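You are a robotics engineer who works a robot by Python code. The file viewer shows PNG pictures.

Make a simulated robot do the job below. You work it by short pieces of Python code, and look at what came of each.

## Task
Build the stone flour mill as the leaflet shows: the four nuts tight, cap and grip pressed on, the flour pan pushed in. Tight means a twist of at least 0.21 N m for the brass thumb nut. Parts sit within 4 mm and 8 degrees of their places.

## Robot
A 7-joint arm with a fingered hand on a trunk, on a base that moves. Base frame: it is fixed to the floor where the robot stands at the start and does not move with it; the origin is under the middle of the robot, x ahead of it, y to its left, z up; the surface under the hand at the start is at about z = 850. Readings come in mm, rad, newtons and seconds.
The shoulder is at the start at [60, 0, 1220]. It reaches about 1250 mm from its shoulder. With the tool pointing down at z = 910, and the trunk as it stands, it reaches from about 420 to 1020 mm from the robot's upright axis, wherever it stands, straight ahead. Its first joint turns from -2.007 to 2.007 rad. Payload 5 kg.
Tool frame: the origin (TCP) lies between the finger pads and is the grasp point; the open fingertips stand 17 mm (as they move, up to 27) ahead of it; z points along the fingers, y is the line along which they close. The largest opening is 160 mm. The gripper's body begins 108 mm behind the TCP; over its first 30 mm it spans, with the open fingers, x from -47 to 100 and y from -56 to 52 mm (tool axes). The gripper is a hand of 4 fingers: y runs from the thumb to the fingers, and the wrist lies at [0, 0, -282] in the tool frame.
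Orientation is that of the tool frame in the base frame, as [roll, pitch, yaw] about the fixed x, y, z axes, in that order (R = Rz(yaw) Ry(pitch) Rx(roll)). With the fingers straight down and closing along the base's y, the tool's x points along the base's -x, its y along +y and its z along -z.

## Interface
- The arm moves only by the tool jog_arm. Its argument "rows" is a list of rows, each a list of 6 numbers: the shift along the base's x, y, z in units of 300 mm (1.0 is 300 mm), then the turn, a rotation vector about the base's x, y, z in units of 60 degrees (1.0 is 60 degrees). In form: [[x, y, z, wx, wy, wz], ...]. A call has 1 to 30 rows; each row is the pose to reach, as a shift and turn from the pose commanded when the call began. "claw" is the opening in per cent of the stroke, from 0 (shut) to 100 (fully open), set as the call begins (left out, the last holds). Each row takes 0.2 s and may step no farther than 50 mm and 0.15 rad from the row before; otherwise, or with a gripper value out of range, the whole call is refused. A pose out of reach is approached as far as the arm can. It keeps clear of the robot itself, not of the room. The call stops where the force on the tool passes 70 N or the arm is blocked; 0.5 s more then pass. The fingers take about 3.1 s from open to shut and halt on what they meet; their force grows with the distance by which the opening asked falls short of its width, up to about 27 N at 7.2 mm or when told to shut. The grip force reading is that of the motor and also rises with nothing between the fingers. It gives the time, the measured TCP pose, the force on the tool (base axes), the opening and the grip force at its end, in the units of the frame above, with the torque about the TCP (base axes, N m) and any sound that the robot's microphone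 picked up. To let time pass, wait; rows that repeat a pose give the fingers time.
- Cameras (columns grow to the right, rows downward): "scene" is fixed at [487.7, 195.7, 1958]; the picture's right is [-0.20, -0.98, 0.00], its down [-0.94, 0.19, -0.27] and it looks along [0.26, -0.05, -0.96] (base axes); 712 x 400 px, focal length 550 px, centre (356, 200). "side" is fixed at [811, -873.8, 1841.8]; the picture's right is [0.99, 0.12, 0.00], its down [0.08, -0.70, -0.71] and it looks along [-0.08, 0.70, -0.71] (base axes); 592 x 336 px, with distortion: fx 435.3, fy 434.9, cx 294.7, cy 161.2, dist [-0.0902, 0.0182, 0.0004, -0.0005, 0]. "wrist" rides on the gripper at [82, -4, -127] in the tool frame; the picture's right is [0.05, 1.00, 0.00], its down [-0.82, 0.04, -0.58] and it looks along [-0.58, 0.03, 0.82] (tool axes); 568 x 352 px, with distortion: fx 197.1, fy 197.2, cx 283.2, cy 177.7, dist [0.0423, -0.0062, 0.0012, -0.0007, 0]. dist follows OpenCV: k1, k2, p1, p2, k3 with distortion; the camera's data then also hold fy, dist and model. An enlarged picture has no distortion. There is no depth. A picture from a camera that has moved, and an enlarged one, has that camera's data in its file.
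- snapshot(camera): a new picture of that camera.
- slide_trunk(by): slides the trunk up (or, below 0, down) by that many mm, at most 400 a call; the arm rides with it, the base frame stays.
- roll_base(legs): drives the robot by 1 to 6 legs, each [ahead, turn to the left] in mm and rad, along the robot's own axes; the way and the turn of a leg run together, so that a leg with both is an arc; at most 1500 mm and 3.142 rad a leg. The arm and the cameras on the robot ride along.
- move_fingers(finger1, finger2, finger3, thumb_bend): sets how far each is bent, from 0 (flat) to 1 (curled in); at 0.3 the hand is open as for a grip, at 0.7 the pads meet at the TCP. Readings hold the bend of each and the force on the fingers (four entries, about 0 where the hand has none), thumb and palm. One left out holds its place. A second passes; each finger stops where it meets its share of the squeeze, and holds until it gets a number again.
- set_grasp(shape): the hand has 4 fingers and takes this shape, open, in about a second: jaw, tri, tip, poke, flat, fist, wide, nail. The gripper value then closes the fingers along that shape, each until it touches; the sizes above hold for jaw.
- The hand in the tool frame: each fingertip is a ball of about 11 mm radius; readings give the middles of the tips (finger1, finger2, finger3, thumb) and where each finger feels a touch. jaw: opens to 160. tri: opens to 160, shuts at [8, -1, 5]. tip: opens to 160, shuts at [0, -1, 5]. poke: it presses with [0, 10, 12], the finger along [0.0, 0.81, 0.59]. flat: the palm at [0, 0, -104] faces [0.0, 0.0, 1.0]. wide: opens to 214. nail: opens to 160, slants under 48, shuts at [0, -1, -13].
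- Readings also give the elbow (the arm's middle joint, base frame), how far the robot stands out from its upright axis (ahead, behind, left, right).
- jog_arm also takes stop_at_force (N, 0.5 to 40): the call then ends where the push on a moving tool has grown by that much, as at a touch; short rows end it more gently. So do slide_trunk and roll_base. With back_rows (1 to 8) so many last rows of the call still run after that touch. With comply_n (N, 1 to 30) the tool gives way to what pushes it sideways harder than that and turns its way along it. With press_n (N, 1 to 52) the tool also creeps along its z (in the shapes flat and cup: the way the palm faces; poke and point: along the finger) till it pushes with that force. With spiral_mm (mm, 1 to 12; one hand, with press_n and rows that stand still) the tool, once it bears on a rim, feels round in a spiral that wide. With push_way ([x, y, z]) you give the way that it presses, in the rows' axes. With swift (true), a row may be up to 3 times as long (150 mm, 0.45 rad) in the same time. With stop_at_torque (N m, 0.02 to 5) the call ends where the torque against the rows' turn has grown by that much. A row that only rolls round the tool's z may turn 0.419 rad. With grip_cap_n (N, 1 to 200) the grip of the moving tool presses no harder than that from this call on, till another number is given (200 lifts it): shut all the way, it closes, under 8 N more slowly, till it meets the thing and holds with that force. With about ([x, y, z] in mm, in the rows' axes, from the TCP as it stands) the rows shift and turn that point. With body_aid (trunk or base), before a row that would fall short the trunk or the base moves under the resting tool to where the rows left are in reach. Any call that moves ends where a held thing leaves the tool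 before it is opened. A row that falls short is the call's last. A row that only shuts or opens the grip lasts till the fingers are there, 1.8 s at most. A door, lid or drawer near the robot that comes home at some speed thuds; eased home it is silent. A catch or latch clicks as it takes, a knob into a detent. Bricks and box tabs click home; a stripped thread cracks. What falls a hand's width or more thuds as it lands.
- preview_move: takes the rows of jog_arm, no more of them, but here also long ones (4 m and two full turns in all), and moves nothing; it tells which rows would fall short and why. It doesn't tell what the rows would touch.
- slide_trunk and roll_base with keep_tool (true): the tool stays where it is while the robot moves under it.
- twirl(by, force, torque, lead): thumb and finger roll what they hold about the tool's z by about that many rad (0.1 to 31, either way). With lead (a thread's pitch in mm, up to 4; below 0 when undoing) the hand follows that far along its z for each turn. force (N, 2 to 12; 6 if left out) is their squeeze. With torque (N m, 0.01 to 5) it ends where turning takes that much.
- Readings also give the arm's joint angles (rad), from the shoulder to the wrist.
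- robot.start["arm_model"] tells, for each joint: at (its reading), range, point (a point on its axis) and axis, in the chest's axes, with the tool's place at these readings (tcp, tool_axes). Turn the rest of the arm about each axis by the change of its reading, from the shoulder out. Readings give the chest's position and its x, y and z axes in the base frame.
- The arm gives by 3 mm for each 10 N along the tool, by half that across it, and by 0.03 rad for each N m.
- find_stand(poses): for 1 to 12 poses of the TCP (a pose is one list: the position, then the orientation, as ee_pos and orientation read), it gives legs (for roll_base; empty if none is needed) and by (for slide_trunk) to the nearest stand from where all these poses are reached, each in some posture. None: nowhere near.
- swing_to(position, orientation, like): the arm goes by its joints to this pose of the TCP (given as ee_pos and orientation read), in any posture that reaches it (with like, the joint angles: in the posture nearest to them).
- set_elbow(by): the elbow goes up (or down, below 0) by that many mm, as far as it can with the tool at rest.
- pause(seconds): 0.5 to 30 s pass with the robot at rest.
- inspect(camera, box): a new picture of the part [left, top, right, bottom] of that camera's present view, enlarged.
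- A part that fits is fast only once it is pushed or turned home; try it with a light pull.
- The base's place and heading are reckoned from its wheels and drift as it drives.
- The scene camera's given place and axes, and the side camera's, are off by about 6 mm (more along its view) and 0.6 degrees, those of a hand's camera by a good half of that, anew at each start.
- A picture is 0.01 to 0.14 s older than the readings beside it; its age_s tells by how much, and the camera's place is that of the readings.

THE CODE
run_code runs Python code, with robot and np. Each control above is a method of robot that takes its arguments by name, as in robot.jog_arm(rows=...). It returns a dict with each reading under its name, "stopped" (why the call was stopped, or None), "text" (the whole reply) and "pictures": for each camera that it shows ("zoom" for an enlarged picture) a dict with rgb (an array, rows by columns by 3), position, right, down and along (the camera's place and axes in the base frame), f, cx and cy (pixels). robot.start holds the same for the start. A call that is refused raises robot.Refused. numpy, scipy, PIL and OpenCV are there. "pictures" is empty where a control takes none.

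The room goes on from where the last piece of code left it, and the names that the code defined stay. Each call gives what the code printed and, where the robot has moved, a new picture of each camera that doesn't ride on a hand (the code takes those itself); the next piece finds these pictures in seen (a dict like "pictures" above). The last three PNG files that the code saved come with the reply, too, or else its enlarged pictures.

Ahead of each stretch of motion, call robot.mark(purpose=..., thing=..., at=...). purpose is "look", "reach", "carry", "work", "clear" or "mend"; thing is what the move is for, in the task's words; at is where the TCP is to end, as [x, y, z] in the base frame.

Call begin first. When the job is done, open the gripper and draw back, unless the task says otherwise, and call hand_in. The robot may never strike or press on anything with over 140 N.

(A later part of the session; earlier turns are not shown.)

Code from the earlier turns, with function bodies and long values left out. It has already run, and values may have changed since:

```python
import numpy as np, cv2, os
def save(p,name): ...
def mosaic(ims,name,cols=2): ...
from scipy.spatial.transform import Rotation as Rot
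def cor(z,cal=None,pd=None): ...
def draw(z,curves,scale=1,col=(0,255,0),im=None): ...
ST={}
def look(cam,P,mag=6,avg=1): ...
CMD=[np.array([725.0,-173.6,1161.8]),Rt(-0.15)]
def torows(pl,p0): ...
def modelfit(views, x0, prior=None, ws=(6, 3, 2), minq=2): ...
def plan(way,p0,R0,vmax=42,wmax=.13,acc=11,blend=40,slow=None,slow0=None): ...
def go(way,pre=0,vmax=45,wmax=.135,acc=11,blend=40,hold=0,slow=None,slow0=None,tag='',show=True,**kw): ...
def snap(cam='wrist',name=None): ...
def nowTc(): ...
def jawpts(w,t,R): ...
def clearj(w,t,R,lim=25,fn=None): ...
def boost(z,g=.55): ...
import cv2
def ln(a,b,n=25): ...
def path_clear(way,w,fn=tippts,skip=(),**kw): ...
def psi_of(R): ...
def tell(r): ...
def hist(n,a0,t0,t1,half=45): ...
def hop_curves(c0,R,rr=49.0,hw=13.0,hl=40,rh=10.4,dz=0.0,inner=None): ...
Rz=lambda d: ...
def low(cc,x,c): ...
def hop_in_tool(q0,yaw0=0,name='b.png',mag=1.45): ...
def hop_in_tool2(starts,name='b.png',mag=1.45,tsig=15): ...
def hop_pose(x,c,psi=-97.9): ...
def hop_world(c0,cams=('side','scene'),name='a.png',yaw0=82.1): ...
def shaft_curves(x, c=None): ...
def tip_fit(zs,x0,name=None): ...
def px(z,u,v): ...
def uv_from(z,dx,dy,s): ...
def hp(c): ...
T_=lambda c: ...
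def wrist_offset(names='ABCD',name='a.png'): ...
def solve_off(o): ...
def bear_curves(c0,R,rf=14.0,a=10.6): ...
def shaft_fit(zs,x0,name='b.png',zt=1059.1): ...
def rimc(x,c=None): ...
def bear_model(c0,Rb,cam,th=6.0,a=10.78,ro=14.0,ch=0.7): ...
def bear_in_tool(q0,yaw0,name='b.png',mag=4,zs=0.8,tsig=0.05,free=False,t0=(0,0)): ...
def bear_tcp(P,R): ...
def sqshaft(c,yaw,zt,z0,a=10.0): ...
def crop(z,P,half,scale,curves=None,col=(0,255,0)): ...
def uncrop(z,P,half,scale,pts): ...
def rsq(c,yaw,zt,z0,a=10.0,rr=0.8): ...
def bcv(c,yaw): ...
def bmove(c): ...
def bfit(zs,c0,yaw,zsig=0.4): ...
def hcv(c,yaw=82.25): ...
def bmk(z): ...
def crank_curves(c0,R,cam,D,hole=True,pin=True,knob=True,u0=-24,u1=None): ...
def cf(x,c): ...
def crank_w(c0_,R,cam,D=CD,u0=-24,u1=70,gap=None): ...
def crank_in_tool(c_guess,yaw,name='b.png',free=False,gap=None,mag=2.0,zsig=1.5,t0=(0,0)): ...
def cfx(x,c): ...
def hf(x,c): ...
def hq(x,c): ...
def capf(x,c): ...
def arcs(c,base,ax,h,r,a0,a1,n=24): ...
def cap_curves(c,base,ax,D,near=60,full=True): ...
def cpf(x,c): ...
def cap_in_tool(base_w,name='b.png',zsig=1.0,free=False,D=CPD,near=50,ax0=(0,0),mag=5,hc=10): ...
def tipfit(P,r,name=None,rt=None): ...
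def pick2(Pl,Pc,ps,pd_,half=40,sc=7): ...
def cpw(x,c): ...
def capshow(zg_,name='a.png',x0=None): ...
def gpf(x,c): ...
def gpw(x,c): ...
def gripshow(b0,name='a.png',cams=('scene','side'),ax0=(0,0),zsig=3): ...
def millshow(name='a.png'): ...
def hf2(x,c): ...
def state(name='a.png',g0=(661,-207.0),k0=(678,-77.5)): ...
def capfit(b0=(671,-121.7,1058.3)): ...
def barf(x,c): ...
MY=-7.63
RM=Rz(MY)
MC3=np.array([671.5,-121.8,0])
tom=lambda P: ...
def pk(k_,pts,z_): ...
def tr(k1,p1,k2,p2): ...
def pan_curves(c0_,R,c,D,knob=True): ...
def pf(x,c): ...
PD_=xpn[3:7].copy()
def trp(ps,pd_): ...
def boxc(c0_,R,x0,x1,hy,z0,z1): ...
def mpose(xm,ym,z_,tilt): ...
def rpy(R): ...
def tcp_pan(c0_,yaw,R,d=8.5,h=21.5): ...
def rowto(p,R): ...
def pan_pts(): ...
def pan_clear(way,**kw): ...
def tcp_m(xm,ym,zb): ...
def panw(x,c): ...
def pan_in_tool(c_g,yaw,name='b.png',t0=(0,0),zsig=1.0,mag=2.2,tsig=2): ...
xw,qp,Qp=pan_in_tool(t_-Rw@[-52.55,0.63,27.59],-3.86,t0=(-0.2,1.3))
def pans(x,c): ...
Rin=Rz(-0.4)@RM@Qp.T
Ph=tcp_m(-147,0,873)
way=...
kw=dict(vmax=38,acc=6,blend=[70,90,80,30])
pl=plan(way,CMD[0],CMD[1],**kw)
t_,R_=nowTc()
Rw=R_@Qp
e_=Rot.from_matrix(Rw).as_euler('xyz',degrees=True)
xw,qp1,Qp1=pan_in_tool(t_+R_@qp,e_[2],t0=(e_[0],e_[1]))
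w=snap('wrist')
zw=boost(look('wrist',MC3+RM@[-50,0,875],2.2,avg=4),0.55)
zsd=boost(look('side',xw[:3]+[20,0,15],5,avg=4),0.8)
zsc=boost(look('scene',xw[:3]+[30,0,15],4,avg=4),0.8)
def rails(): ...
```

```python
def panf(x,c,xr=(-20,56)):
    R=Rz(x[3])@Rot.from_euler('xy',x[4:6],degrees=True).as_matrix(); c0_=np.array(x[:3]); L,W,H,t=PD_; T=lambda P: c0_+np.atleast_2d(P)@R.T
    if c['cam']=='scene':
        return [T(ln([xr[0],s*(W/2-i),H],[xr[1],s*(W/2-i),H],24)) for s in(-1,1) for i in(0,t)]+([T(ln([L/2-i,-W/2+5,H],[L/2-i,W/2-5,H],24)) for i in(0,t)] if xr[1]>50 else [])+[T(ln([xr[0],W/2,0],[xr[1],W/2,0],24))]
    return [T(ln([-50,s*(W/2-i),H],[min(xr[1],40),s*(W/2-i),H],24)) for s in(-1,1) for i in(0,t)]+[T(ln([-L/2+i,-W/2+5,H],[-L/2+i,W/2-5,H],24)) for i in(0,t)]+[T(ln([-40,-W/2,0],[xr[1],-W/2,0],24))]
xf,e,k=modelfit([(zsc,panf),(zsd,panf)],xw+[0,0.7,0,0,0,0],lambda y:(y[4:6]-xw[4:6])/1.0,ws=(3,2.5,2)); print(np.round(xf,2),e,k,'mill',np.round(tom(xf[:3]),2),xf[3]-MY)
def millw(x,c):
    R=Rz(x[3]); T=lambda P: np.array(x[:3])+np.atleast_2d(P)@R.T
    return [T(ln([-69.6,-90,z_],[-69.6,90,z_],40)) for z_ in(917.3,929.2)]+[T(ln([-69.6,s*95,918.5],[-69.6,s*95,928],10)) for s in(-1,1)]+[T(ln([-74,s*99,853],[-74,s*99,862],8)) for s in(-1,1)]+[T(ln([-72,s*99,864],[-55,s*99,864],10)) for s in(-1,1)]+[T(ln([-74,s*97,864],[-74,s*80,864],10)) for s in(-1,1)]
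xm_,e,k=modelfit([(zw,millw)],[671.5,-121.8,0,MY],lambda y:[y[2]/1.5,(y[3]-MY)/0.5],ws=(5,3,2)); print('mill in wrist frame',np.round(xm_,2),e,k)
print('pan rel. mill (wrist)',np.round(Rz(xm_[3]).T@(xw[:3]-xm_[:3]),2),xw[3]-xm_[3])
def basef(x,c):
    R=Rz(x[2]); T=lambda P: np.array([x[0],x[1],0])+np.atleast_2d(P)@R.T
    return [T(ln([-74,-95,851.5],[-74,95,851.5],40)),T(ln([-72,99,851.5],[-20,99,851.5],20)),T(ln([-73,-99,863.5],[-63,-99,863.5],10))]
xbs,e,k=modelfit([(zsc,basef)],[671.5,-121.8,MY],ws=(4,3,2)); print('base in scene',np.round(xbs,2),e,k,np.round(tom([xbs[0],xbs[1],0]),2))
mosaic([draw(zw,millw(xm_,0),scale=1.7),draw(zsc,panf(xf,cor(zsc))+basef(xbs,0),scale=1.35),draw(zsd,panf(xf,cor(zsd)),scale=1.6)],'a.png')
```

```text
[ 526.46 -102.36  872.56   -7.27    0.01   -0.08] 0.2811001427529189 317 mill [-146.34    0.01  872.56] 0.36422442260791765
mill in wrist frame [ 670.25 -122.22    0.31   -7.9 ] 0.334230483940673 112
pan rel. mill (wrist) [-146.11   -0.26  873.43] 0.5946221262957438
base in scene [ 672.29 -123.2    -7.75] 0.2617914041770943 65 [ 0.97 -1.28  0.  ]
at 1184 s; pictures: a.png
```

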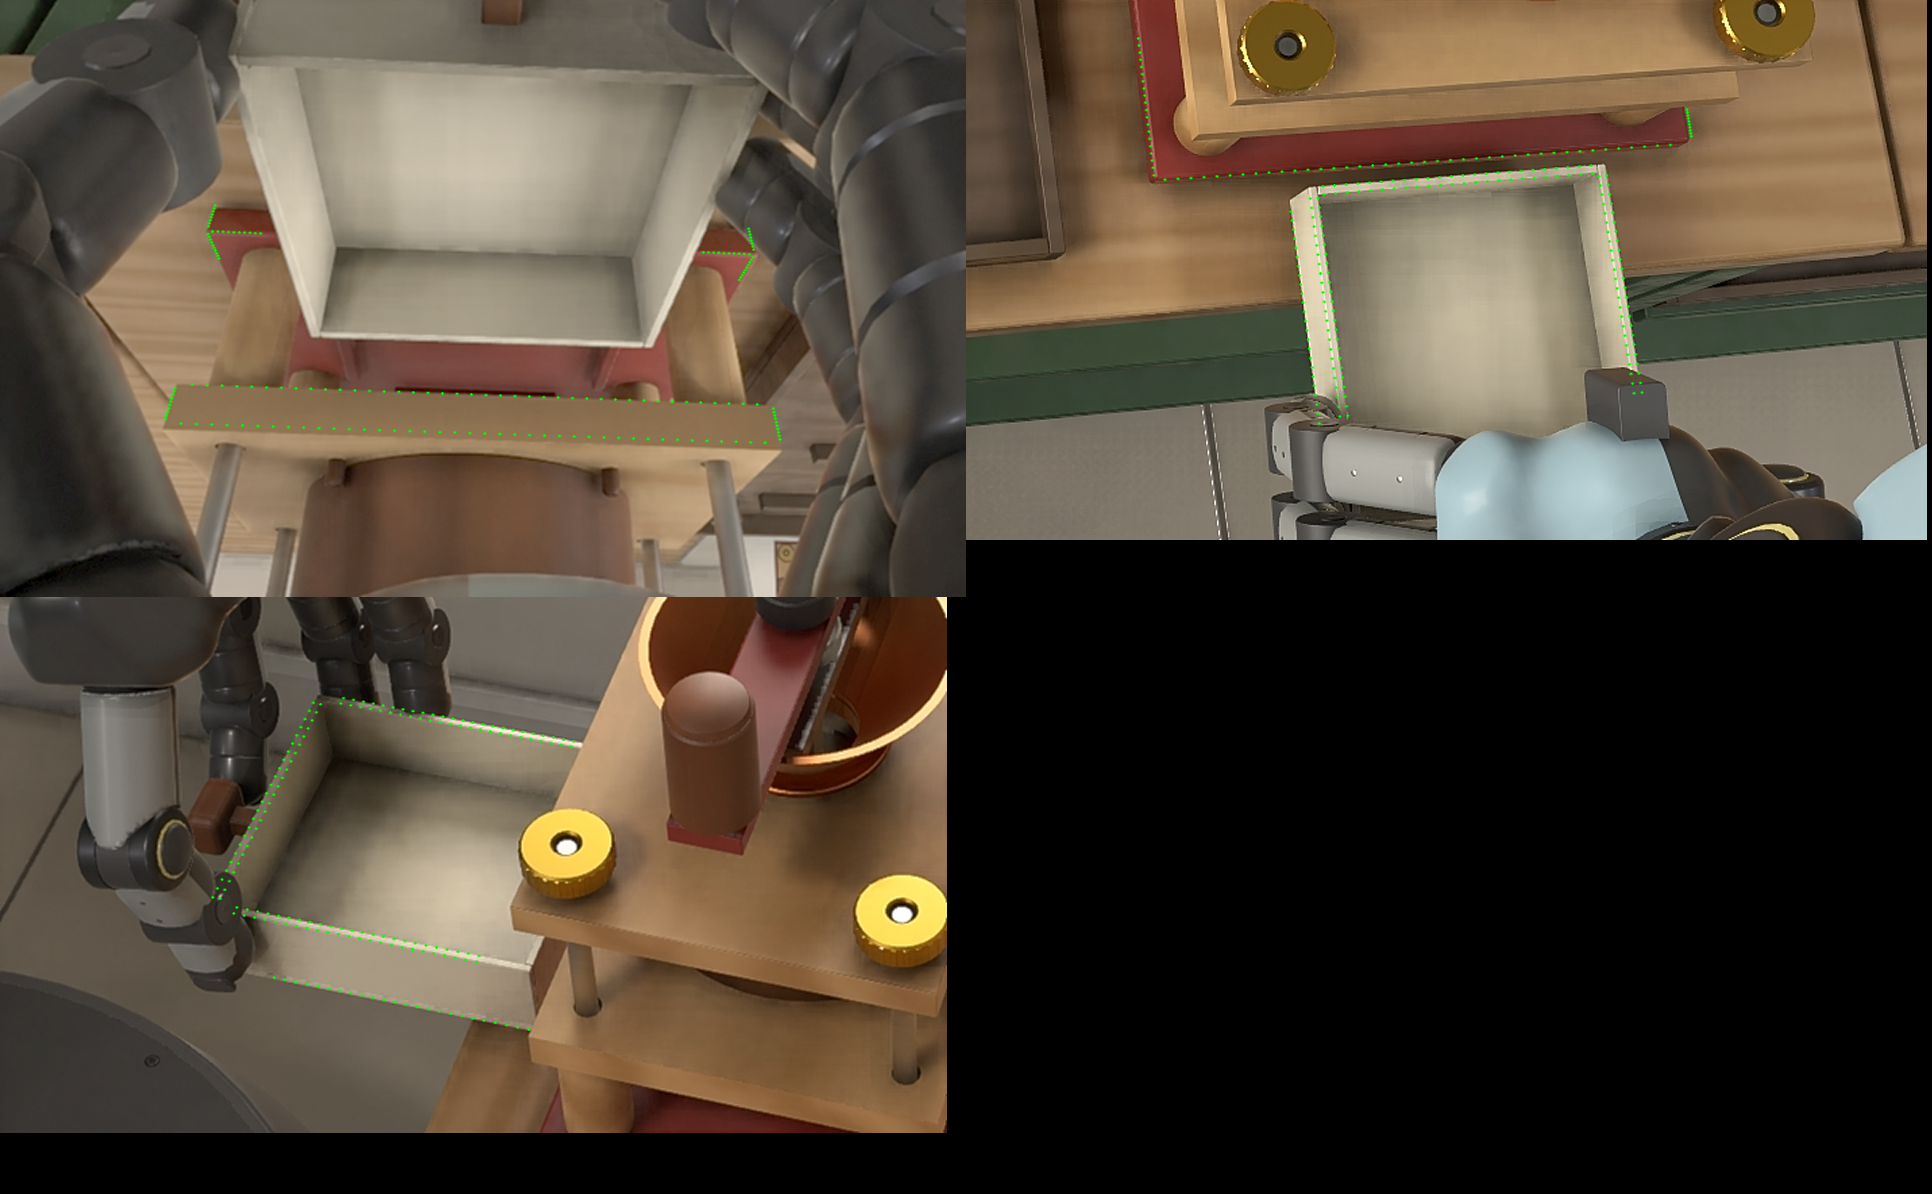

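```python
qp,Qp=qp1,Qp1
pm=np.array([-146.3,0.3,872.9]); Pa=CMD[0].copy(); Ra=CMD[1].copy(); Rb=Rz(-0.45)@Ra
def pmove(xm,ym,zb,R=None):
    R=Rb if R is None else R
    return Pa+RM@(np.array([xm,ym,zb])-pm)+(Ra-R)@qp
r=go([(pmove(-134,0,868.0),Rb),(pmove(-107,0,866.6),Rb)],vmax=8,acc=3,blend=6,hold=2,stop_at_force=3); tell(ST)
def relpan(name='a.png'):
    t_,R_=nowTc(); Rw=R_@Qp; e_=Rot.from_matrix(Rw).as_euler('xyz',degrees=True)
    global xw,xm_,xf
    zw=boost(look('wrist',t_+R_@qp+[10,0,25],1.9,avg=4),0.6)
    def pw2(x,c):
        o=panw(x,c); 
        if tom(t_+R_@qp)[0]>-95:
            R=Rz(x[3])@Rot.from_euler('xy',x[4:6],degrees=True).as_matrix(); T=lambda P: np.array(x[:3])+np.atleast_2d(P)@R.T; L,W,H,t=PD_
            o=[T(ln([-35,-W/2,H],[10,-W/2,H],24)),T(ln([-10,W/2,H],[10,W/2,H],14))]+o[4:]
        return o
    xw,e,k=modelfit([(zw,pw2)],[*(t_+R_@qp),e_[2],e_[0],e_[1]],lambda y:np.r_[(y[2]-(t_+R_@qp)[2])/1.0,(y[4:6]-e_[:2])/1.0],ws=(3,2.5,2))
    def mw2(x,c):
        R=Rz(x[3]); T=lambda P: np.array(x[:3])+np.atleast_2d(P)@R.T
        return [T(ln([-69.6,-90,z_],[-69.6,60,z_],40)) for z_ in(917.3,929.2)]+[T(ln([-69.6,-95,918.5],[-69.6,-95,928],12))]+[T(ln([-74,-99,853],[-74,-99,862],8)),T(ln([-72,-99,864],[-55,-99,864],10))]
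    xm_,e2,k2=modelfit([(zw,mw2)],[671,-122,0,MY],lambda y:[y[2]/1.0,(y[3]-MY)/0.3],ws=(6,4,2))
    print('wrist: pan rel mill',np.round(Rz(xm_[3]).T@(xw[:3]-xm_[:3]),2),'yaw %.2f'%(xw[3]-xm_[3]),'tilt',np.round(xw[4:6],2),'e %.2f %.2f'%(e,e2),k,k2)
    zsd=boost(look('side',xw[:3]+[-10,0,15],5,avg=4),0.8); zsc=boost(look('scene',xw[:3]+[0,0,15],4,avg=4),0.8)
    xe=min(-78-tom(xw[:3])[0],40)
    def pf2(x,c):
        R=Rz(x[3])@Rot.from_euler('xy',x[4:6],degrees=True).as_matrix(); c0_=np.array(x[:3]); L,W,H,t=PD_; T=lambda P: c0_+np.atleast_2d(P)@R.T
        if c['cam']=='scene': return [T(ln([max(-50,xe-45),s*(W/2-i),H],[xe,s*(W/2-i),H],20)) for s in(-1,1) for i in(0,t)]
        return [T(ln([-50,-(W/2-i),H],[xe,-(W/2-i),H],24)) for i in(0,t)]+[T(ln([-L/2+i,-W/2+8,H],[-L/2+i,W/2-20,H],24)) for i in(0,t)]+[T(ln([-38,-W/2,0],[max(xe,-30),-W/2,0],24))]
    xf,e,k=modelfit([(zsc,pf2),(zsd,pf2)],xw+np.r_[[671.5,-121.8,0]-xm_[:3],0,0,0],lambda y:np.r_[(y[4:6]-xw[4:6])/0.5,(y[3]-xw[3])/0.7],ws=(3,2.5,2)); print('fixed: mill',np.round(tom(xf[:3]),2),'yaw %.2f'%(xf[3]-MY),'e %.2f'%e,k)
    mosaic([draw(zw,pw2(xw,0)+mw2(xm_,0),scale=1.7),draw(zsc,pf2(xf,cor(zsc)),scale=1.35),draw(zsd,pf2(xf,cor(zsd)),scale=1.6),cv2.resize(zw['rgb'],None,fx=1.7,fy=1.7,interpolation=cv2.INTER_CUBIC)],name)
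relpan()
```

```text
t1186.3 p[511.8, -99.6, 895.4] psi -8.0 F[0.28, 0.4, -2.55] T[-0.01, 0.09, 0.03] w83.1 g15.1 ff[5.9, 5.2, 6.1, 0.0, 17.2, 0.0] err[-1.   0.1  1.1] [-0.12  0.12  0.71] touch: [[29.7, 10.8, 7.2], [-0.1, 52.1, 5.9], [-29.6, 52.2, 5.9], [0.6, -53.8, 2.7]]
1186.3 z 895.4 g 15.1 w 83.1 F [-0.4, 0.0, -2.2] [0.28, 0.4, -2.55] T [-0.01, 0.09, 0.03] | f [-0.3, 60.5, 5.4] [-0.1, 52.1, 5.9] | t [0.5, -63.8, 3.7] [0.6, -53.8, 2.7] 5.2 17.2 
wrist: pan rel mill [-79.84 -14.19 856.08] yaw -0.06 tilt [-0.42 -0.18] e 0.24 0.23 179 91
fixed: mill [-78.88 -14.29 854.78] yaw 0.01 e 0.57 80
at 1186 s; pictures: scene, side, a.png
```

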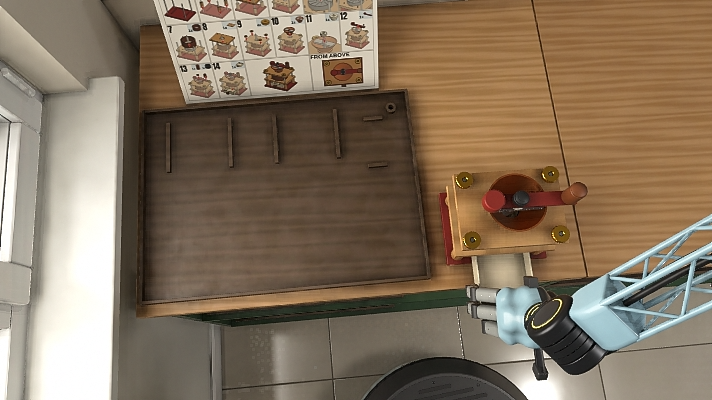

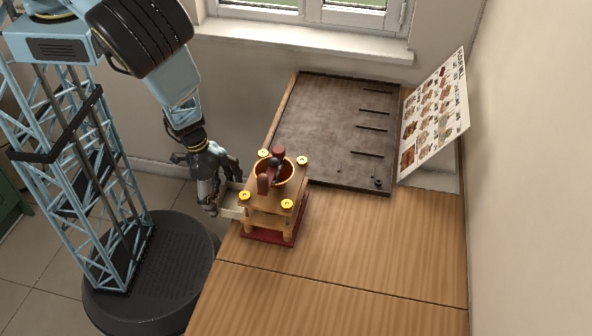

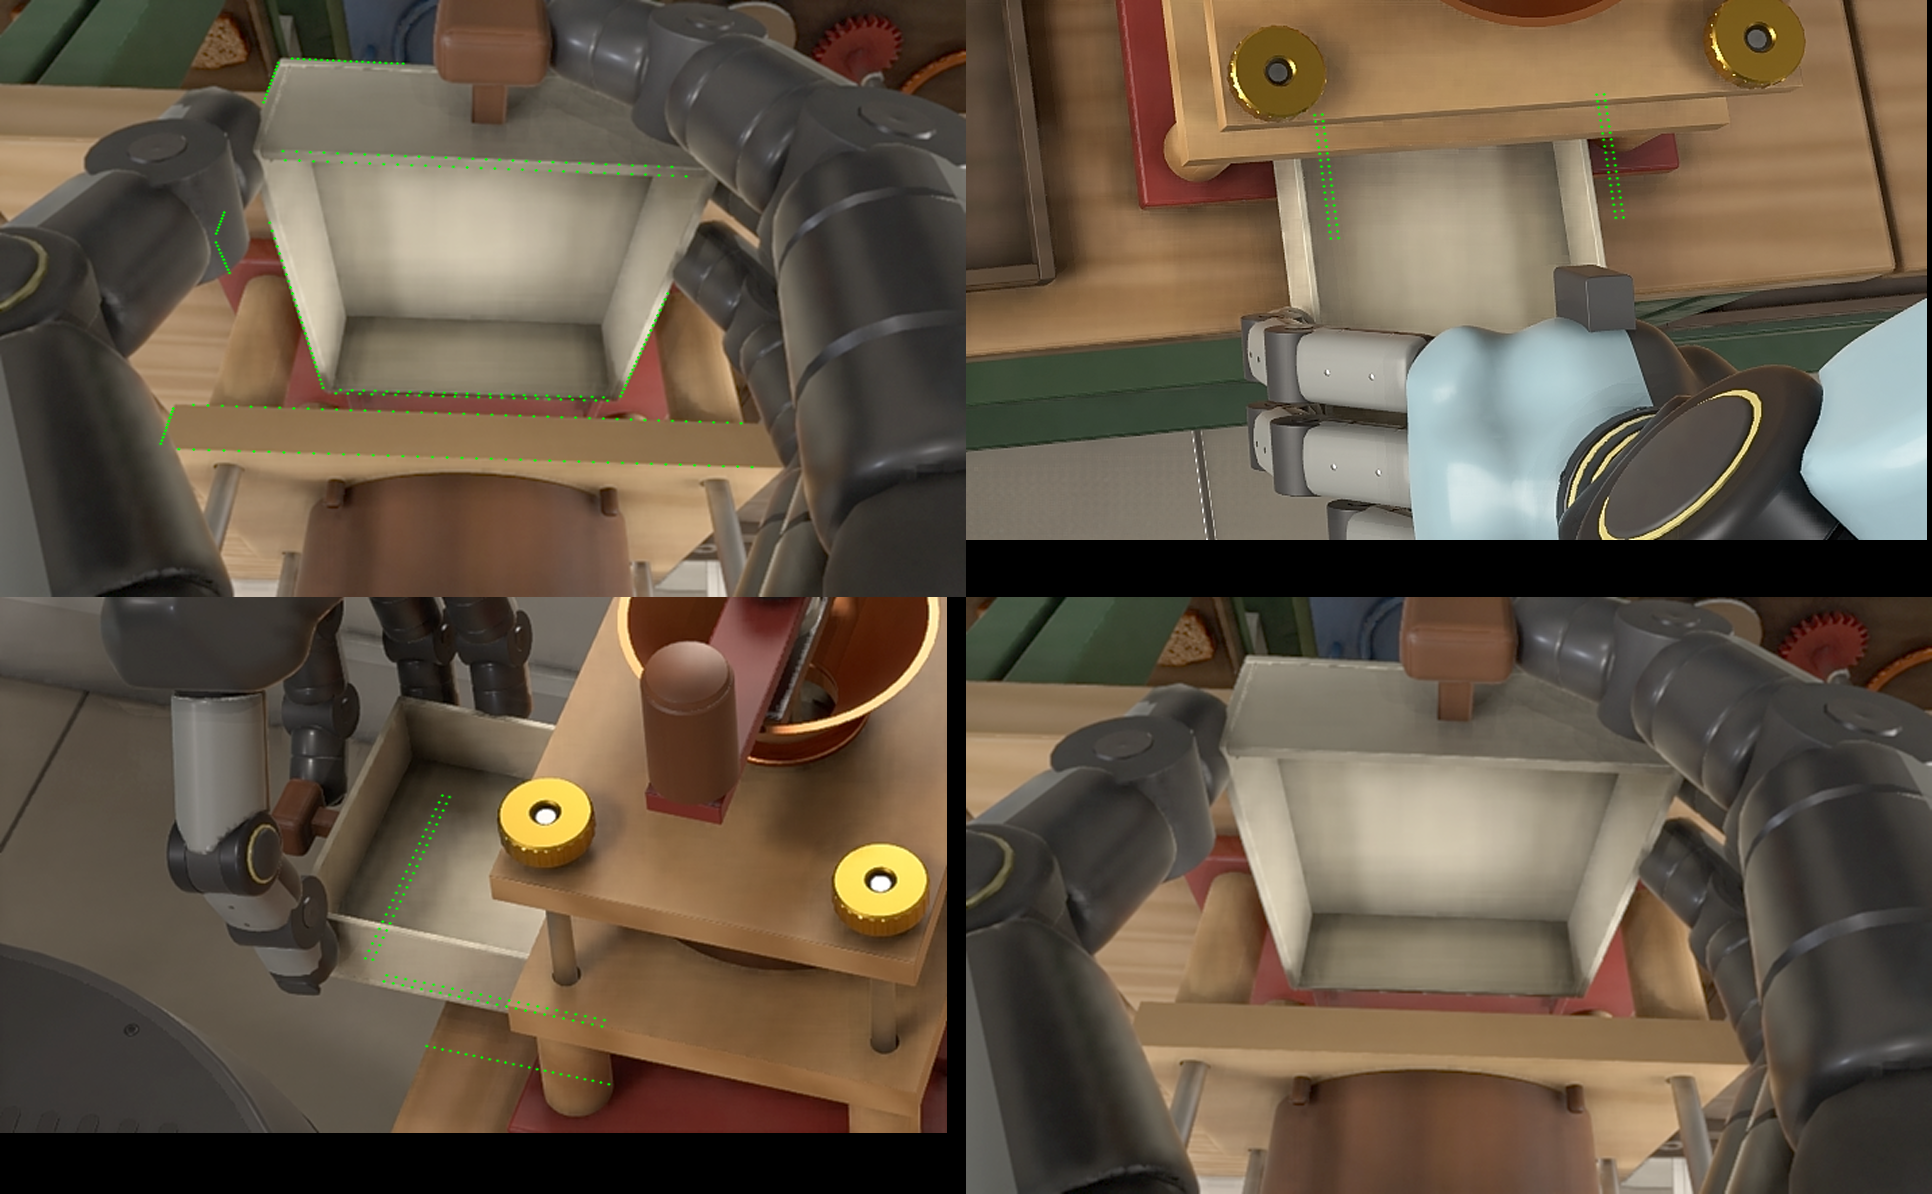

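```python
def relpan(name='a.png'):
    t_,R_=nowTc(); Rw=R_@Qp; e_=Rot.from_matrix(Rw).as_euler('xyz',degrees=True)
    global xw,xm_,xf
    zw=boost(look('wrist',t_+R_@qp+[10,0,25],1.9,avg=4),0.6); deep=tom(t_+R_@qp)[0]>-95
    def pw2(x,c):
        o=panw(x,c); 
        if deep:
            R=Rz(x[3])@Rot.from_euler('xy',x[4:6],degrees=True).as_matrix(); T=lambda P: np.array(x[:3])+np.atleast_2d(P)@R.T; L,W,H,t=PD_
            o=[T(ln([-35,-W/2,H],[10,-W/2,H],24)),T(ln([-10,W/2,H],[10,W/2,H],14))]+o[4:]
        return o
    xw,e,k=modelfit([(zw,pw2)],[*(t_+R_@qp),e_[2],e_[0],e_[1]],lambda y:np.r_[(y[2]-(t_+R_@qp)[2])/1.0,(y[4:6]-e_[:2])/1.0],ws=(3,2.5,2))
    def mw2(x,c):
        R=Rz(MY); T=lambda P: np.array([x[0],x[1],0])+np.atleast_2d(P)@R.T
        return [T(ln([-69.6,-85,z_],[-69.6,60,z_],40)) for z_ in(917.3,929.2)]+[T(ln([-69.6,-95,918.5],[-69.6,-95,928],24))]
    xm_,e2,k2=modelfit([(zw,mw2)],[671,-122],ws=(6,4,2)); xm_=np.r_[xm_,0]
    print('wrist: pan rel mill',np.round(RM.T@(xw[:3]-xm_),2),'yaw %.2f'%(xw[3]-MY),'tilt',np.round(xw[4:6],2),'e %.2f %.2f'%(e,e2),k,k2,'mill',np.round(xm_,1))
    zsd=boost(look('side',xw[:3]+[-10,0,15],5,avg=4),0.8); zsc=boost(look('scene',xw[:3]+[0,0,15],4,avg=4),0.8)
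    xe=min(-78-tom(xw[:3])[0],40)
    def pf2(x,c):
        R=Rz(x[3])@Rot.from_euler('xy',x[4:6],degrees=True).as_matrix(); c0_=np.array(x[:3]); L,W,H,t=PD_; T=lambda P: c0_+np.atleast_2d(P)@R.T
        if c['cam']=='scene': return [T(ln([max(-50,xe-35),s*(W/2-i),H],[xe,s*(W/2-i),H],20)) for s in(-1,1) for i in(0,t)]
        return [T(ln([-50,-(W/2-i),H],[xe,-(W/2-i),H],24)) for i in(0,t)]+[T(ln([-L/2+i,-W/2+12,H],[-L/2+i,W/2-20,H],24)) for i in(0,t)]+[T(ln([-38,-W/2,0],[max(xe,-30),-W/2,0],24))]
    xf,e,k=modelfit([(zsc,pf2),(zsd,pf2)],xw+np.r_[[671.5,-121.8,0]-xm_[:3],0,0,0],lambda y:np.r_[(y[4:6]-xw[4:6])/0.2,(y[3]-xw[3])/0.4],ws=(3,2.5,2)); print('fixed: mill',np.round(tom(xf[:3]),2),'yaw %.2f'%(xf[3]-MY),'e %.2f'%e,k)
    mosaic([draw(zw,pw2(xw,0)+mw2(xm_,0),scale=1.7),draw(zsc,pf2(xf,cor(zsc)),scale=1.35),draw(zsd,pf2(xf,cor(zsd)),scale=1.6),cv2.resize(zw['rgb'],None,fx=1.7,fy=1.7,interpolation=cv2.INTER_CUBIC)],name)
relpan()
```

```text
wrist: pan rel mill [-110.1     0.22  866.99] yaw -0.37 tilt [-0.41 -0.19] e 0.23 0.25 178 53 mill [ 673.2 -125.1    0. ]
fixed: mill [-108.82   -0.54  869.05] yaw -0.26 e 0.37 151
at 1186 s; pictures: a.png
```

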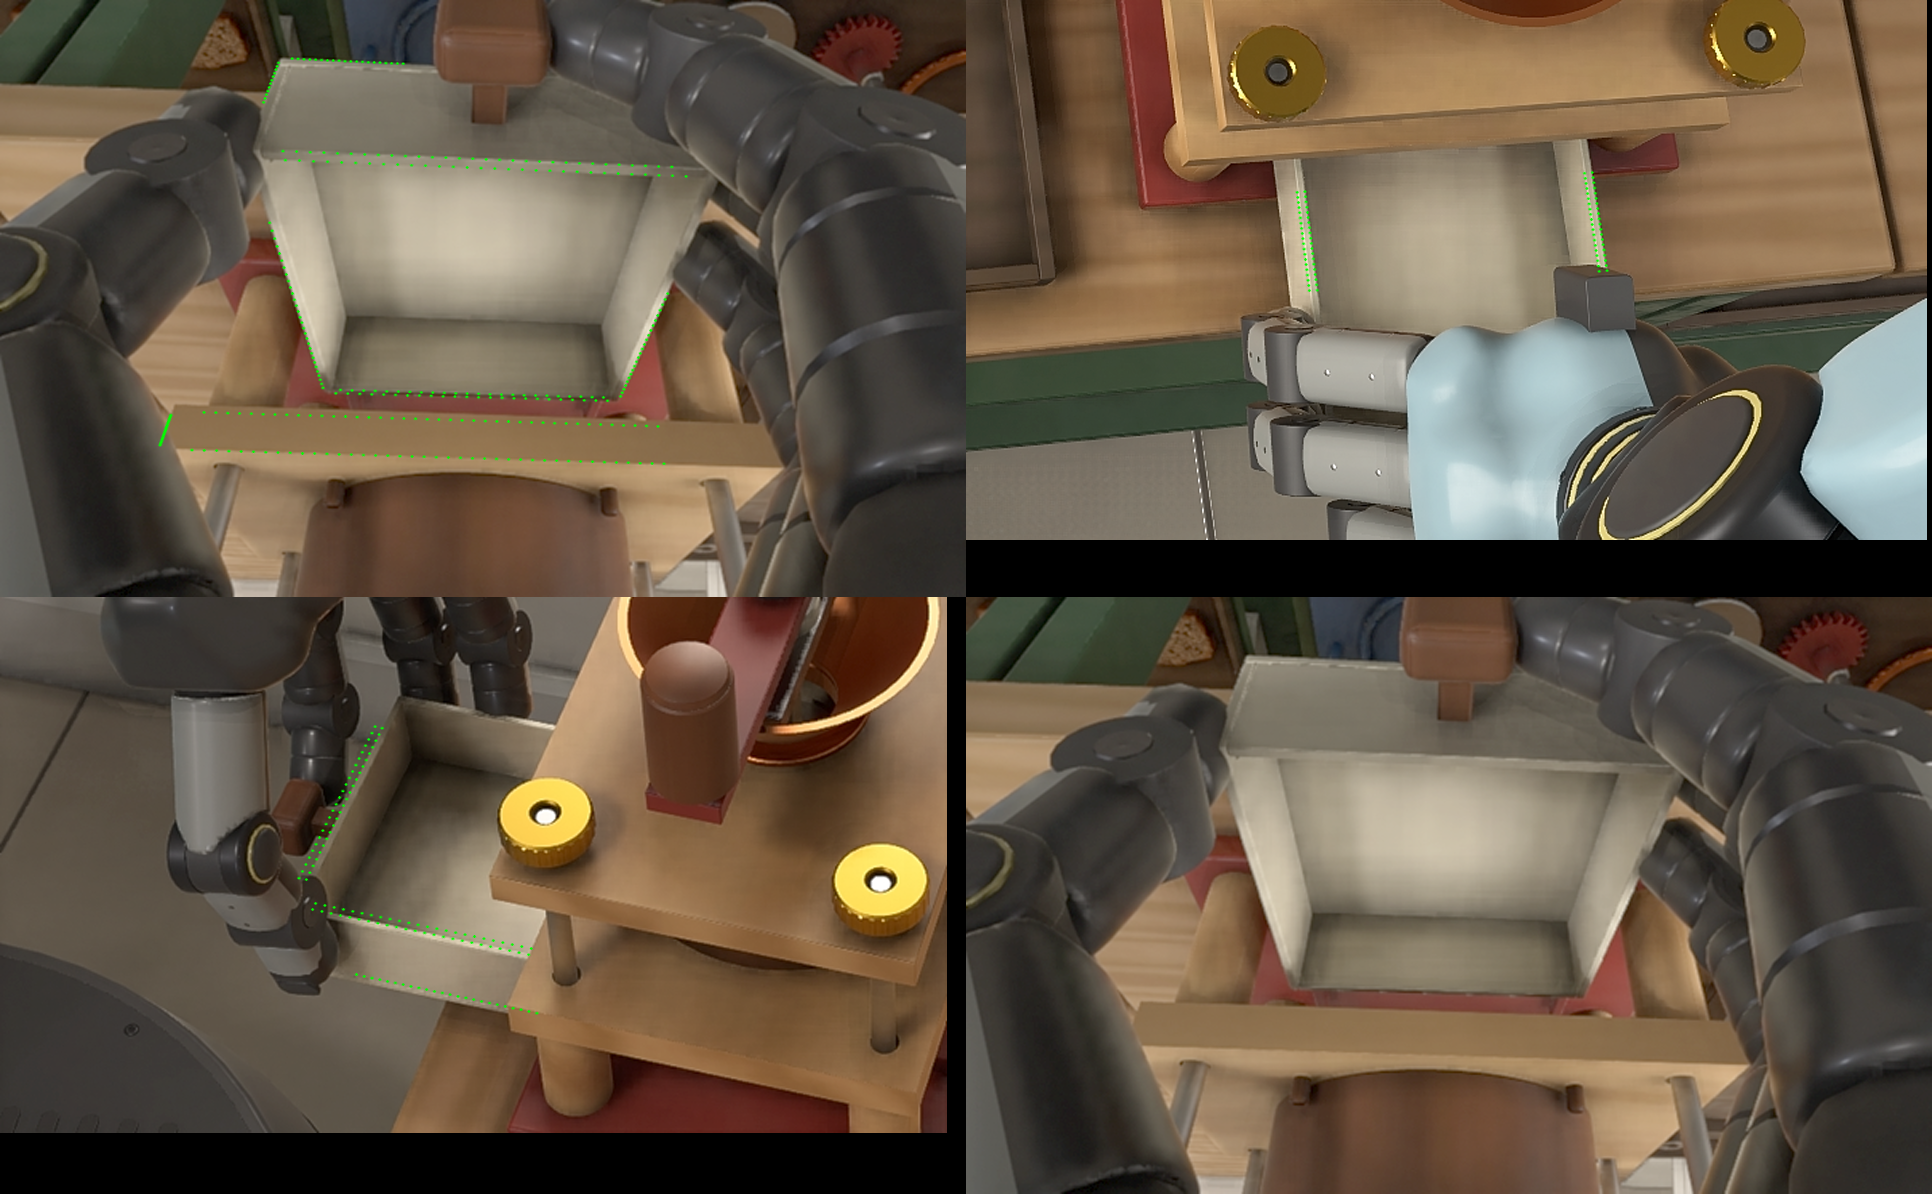

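```python
def fixpan(g,name='a.png',yaw=0.0):
    c_=MC3+RM@np.array(g,float)
    zsd=boost(look('side',c_+[-30,0,15],6,avg=4),0.8); zsc=boost(look('scene',c_+[-20,0,15],5,avg=4),0.8)
    xe=min(-78-g[0],40)
    def pf2(x,c):
        R=Rz(x[3]); c0_=np.array(x[:3]); L,W,H,t=PD_; T=lambda P: c0_+np.atleast_2d(P)@R.T
        if c['cam']=='scene': return [T(ln([max(-50,xe-35),s*(W/2-i),H],[xe,s*(W/2-i),H],20)) for s in(-1,1) for i in(0,t)]
        return [T(ln([-50,-(W/2-i),H],[xe,-(W/2-i),H],24)) for i in(0,t)]+[T(ln([-L/2+i,-W/2+12,H],[-L/2+i,W/2-20,H],24)) for i in(0,t)]+[T(ln([-38,-W/2,0],[max(xe,-30),-W/2,0],24))]
    best=None
    for dx in(-1.5,0,1.5):
        x,e,k=modelfit([(zsc,pf2),(zsd,pf2)],[*(c_+RM@[dx,0,0]),MY+yaw],lambda y:[(y[3]-MY-yaw)/0.4],ws=(3,2.5,2))
        if best is None or k/(e+.3)>best[2]/(best[1]+.3): best=(x,e,k)
    x,e,k=best; print('fixed: mill',np.round(tom(x[:3]),2),'yaw %.2f'%(x[3]-MY),'e %.2f'%e,k)
    mosaic([draw(zsc,pf2(x,cor(zsc)),scale=1.35),draw(zsd,pf2(x,cor(zsd)),scale=1.6)],name)
    return x
xf=fixpan([-107,0,866.6],yaw=-0.2)
```

```text
fixed: mill [-107.16   -1.33  866.55] yaw -0.20 e 0.27 173
at 1186 s; pictures: a.png
```

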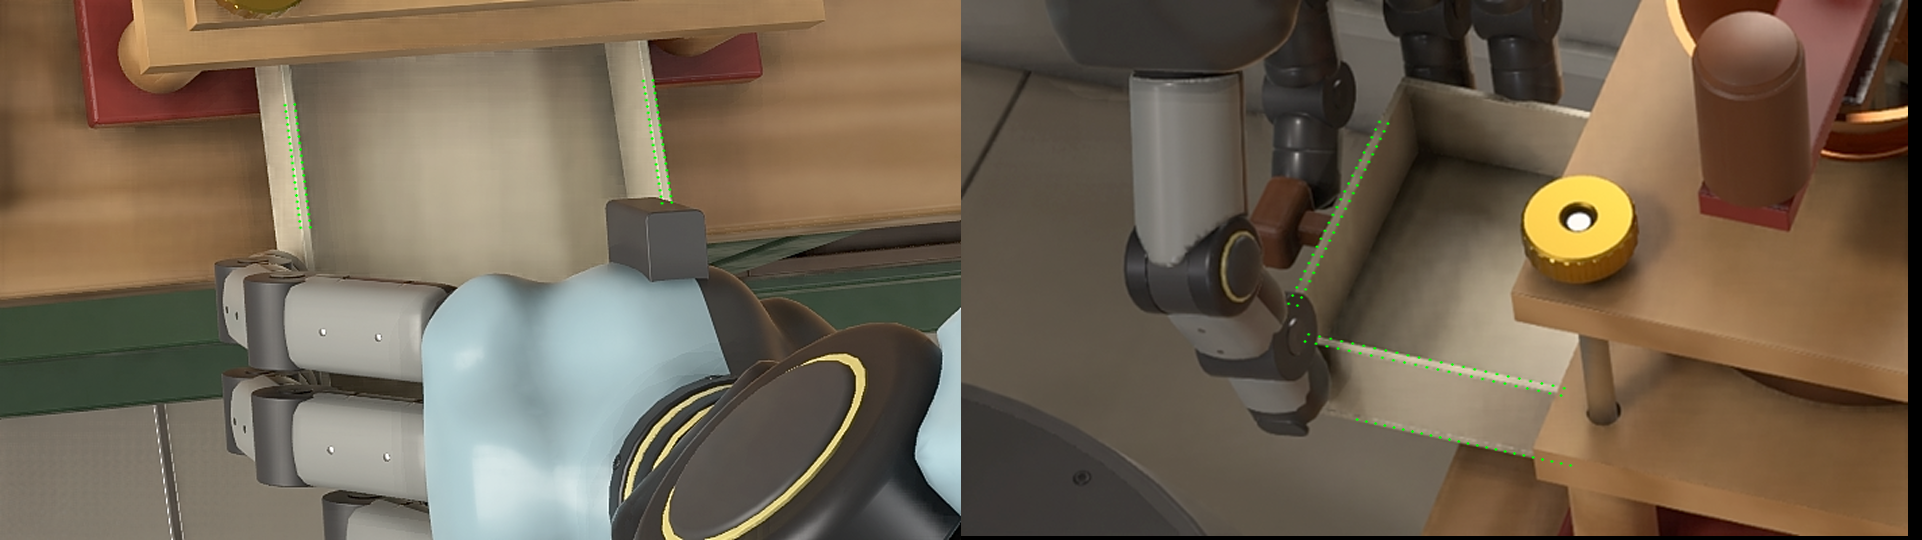

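```python
Rb=Rz(0.15)@Rb
Pe=pmove(-60,0.6,865.8)
print(clearj(103,Pe,Rb,12,jawpts))
r=go([(pmove(-104,0.6,866.4),Rb),(pmove(-96,0.6,866.3),Rb),(Pe,Rb)],vmax=4.5,acc=1.5,blend=1,hold=2,stop_at_force=3); tell(ST)
print(tom(CMD[0]+CMD[1]@qp))
xf=fixpan([-60,-0.7,865.8],name='b.png')
zw=boost(look('wrist',MC3+RM@[-80,25,895],1.6,avg=3),0.6); zq=boost(look('side',MC3+RM@[-80,60,905],6,avg=3),0.7); zr=boost(look('scene',MC3+RM@[-80,60,905],6,avg=3),0.7)
mosaic([cv2.resize(z['rgb'],(980,int(980*z['rgb'].shape[0]/z['rgb'].shape[1])),interpolation=cv2.INTER_CUBIC) for z in(zw,zq,zr)],'a.png')
```

```text
{'lower': (5.1, 3), 'spA': (6.7, 3)}
 t1189.5 p[558.6, -107.2, 893.5] psi -8.1 F[-0.22, -0.2, -2.16] T[-0.02, 0.07, 0.0] w81.1 g14.5 ff[6.1, 4.6, 5.3, 0.0, 15.9, 0.0] err[-0.9 -1.7 -0. ] [-0.12  0.12  0.45] touch: [[29.9, 11.3, 7.4], [0.2, 51.7, 5.8], [-29.8, 51.7, 6.0], [-0.1, -54.2, 4.1]]
1189.5 z 893.5 g 14.5 w 81.1 F [-0.4, -0.4, -1.4] [-0.22, -0.2, -2.16] T [-0.02, 0.07, 0.0] | f [-0.4, 59.3, 5.9] [0.2, 51.7, 5.8] | t [0.3, -60.8, 5.2] [-0.1, -54.2, 4.1] 4.6 15.9 
[-60.55   0.11 866.01]
fixed: mill [-60.97  -0.3  864.6 ] yaw 0.01 e 0.33 117
at 1190 s; pictures: scene, side, b.png, a.png
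```

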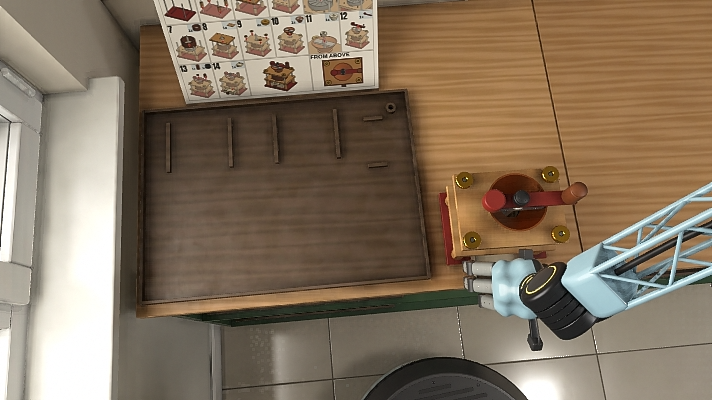

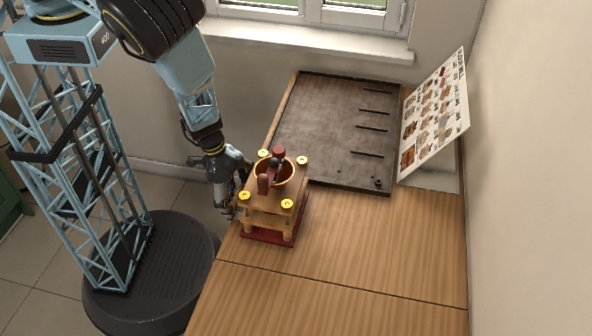

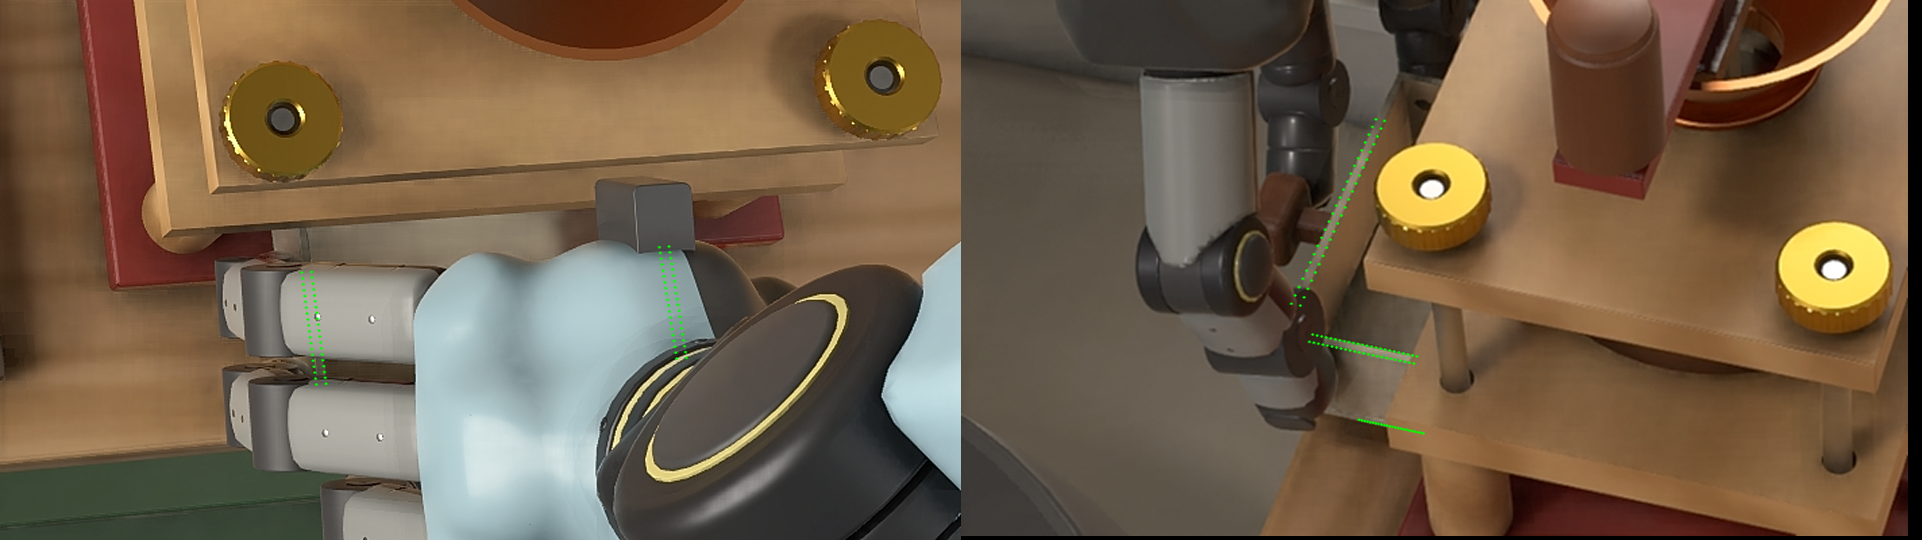

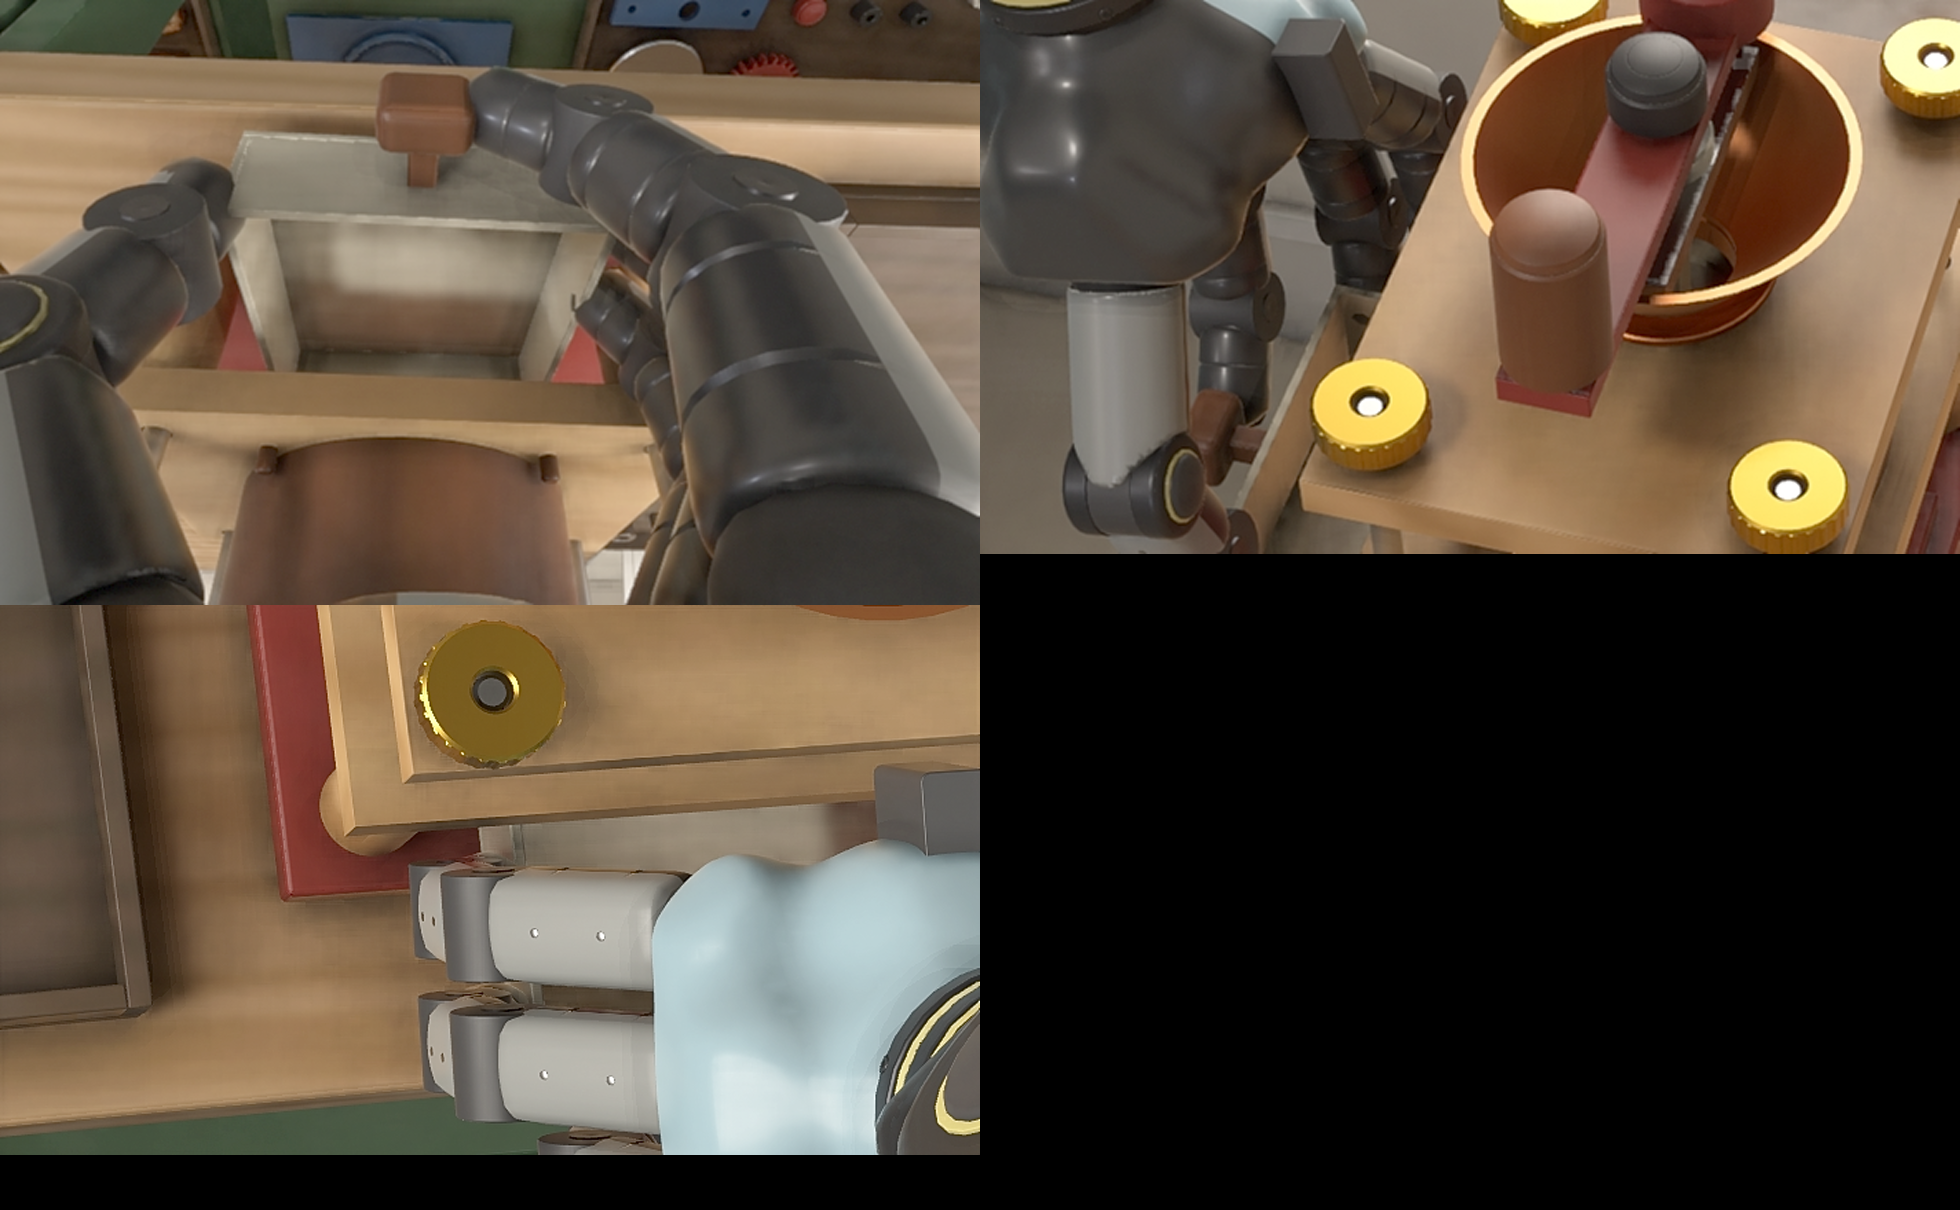

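```python
P0=CMD[0].copy()
r=go([(P0+RM@[2.3,0,-0.8],CMD[1].copy()),(P0+RM@[2.3,0,-2.6],CMD[1].copy())],vmax=0.9,acc=0.9,blend=0.4,hold=3,stop_at_force=3.5); tell(ST); print(ST['fingertips'],CMD[0]-P0)
xf=fixpan([-58.5,-0.4,864.0],name='b.png')
```

```text
t1191.1 p[561.6, -105.7, 892.3] psi -8.1 F[-0.4, 0.1, -1.4] T[0.0, 0.04, -0.02] w81.2 g14.6 ff[6.0, 4.6, 5.7, 0.1, 16.3, 0.1] err[-0.2  0.1  1.4] [-0.12  0.07  0.45] STOP: stopped in row 5: the force on the tool changed by as much as was asked; the commanded pose now lies on the row's line, as far along as the tool got touch: [[29.7, 10.9, 6.8], [0.0, 52.0, 5.4], [-30.0, 51.9, 6.2], [-0.9, -53.9, 3.9]] | stopped in row 5: the force on the tool changed by as much as was asked; the commanded pose now lies on the row's line, as far along as the tool got
1191.1 z 892.3 g 14.6 w 81.2 F [-0.4, 0.1, -1.4] [-0.22, -0.2, -2.16] T [0.0, 0.04, -0.02] | f [-0.4, 59.3, 5.9] [0.0, 52.0, 5.4] | t [0.3, -60.8, 5.2] [-0.9, -53.9, 3.9] 4.6 16.3 stopped in row 5: the force on the tool changed by as much as was asked; the commanded pose now lies on the row's line, as far along as the tool got
[[30.0, 18.4, 6.9], [-0.4, 59.3, 5.9], [-29.8, 58.8, 5.8], [0.3, -60.8, 5.2]] [ 2.12 -0.22 -1.21]
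fixed: mill [-58.21   0.06 864.83] yaw 0.03 e 0.29 111
at 1191 s; pictures: scene, side, b.png
```

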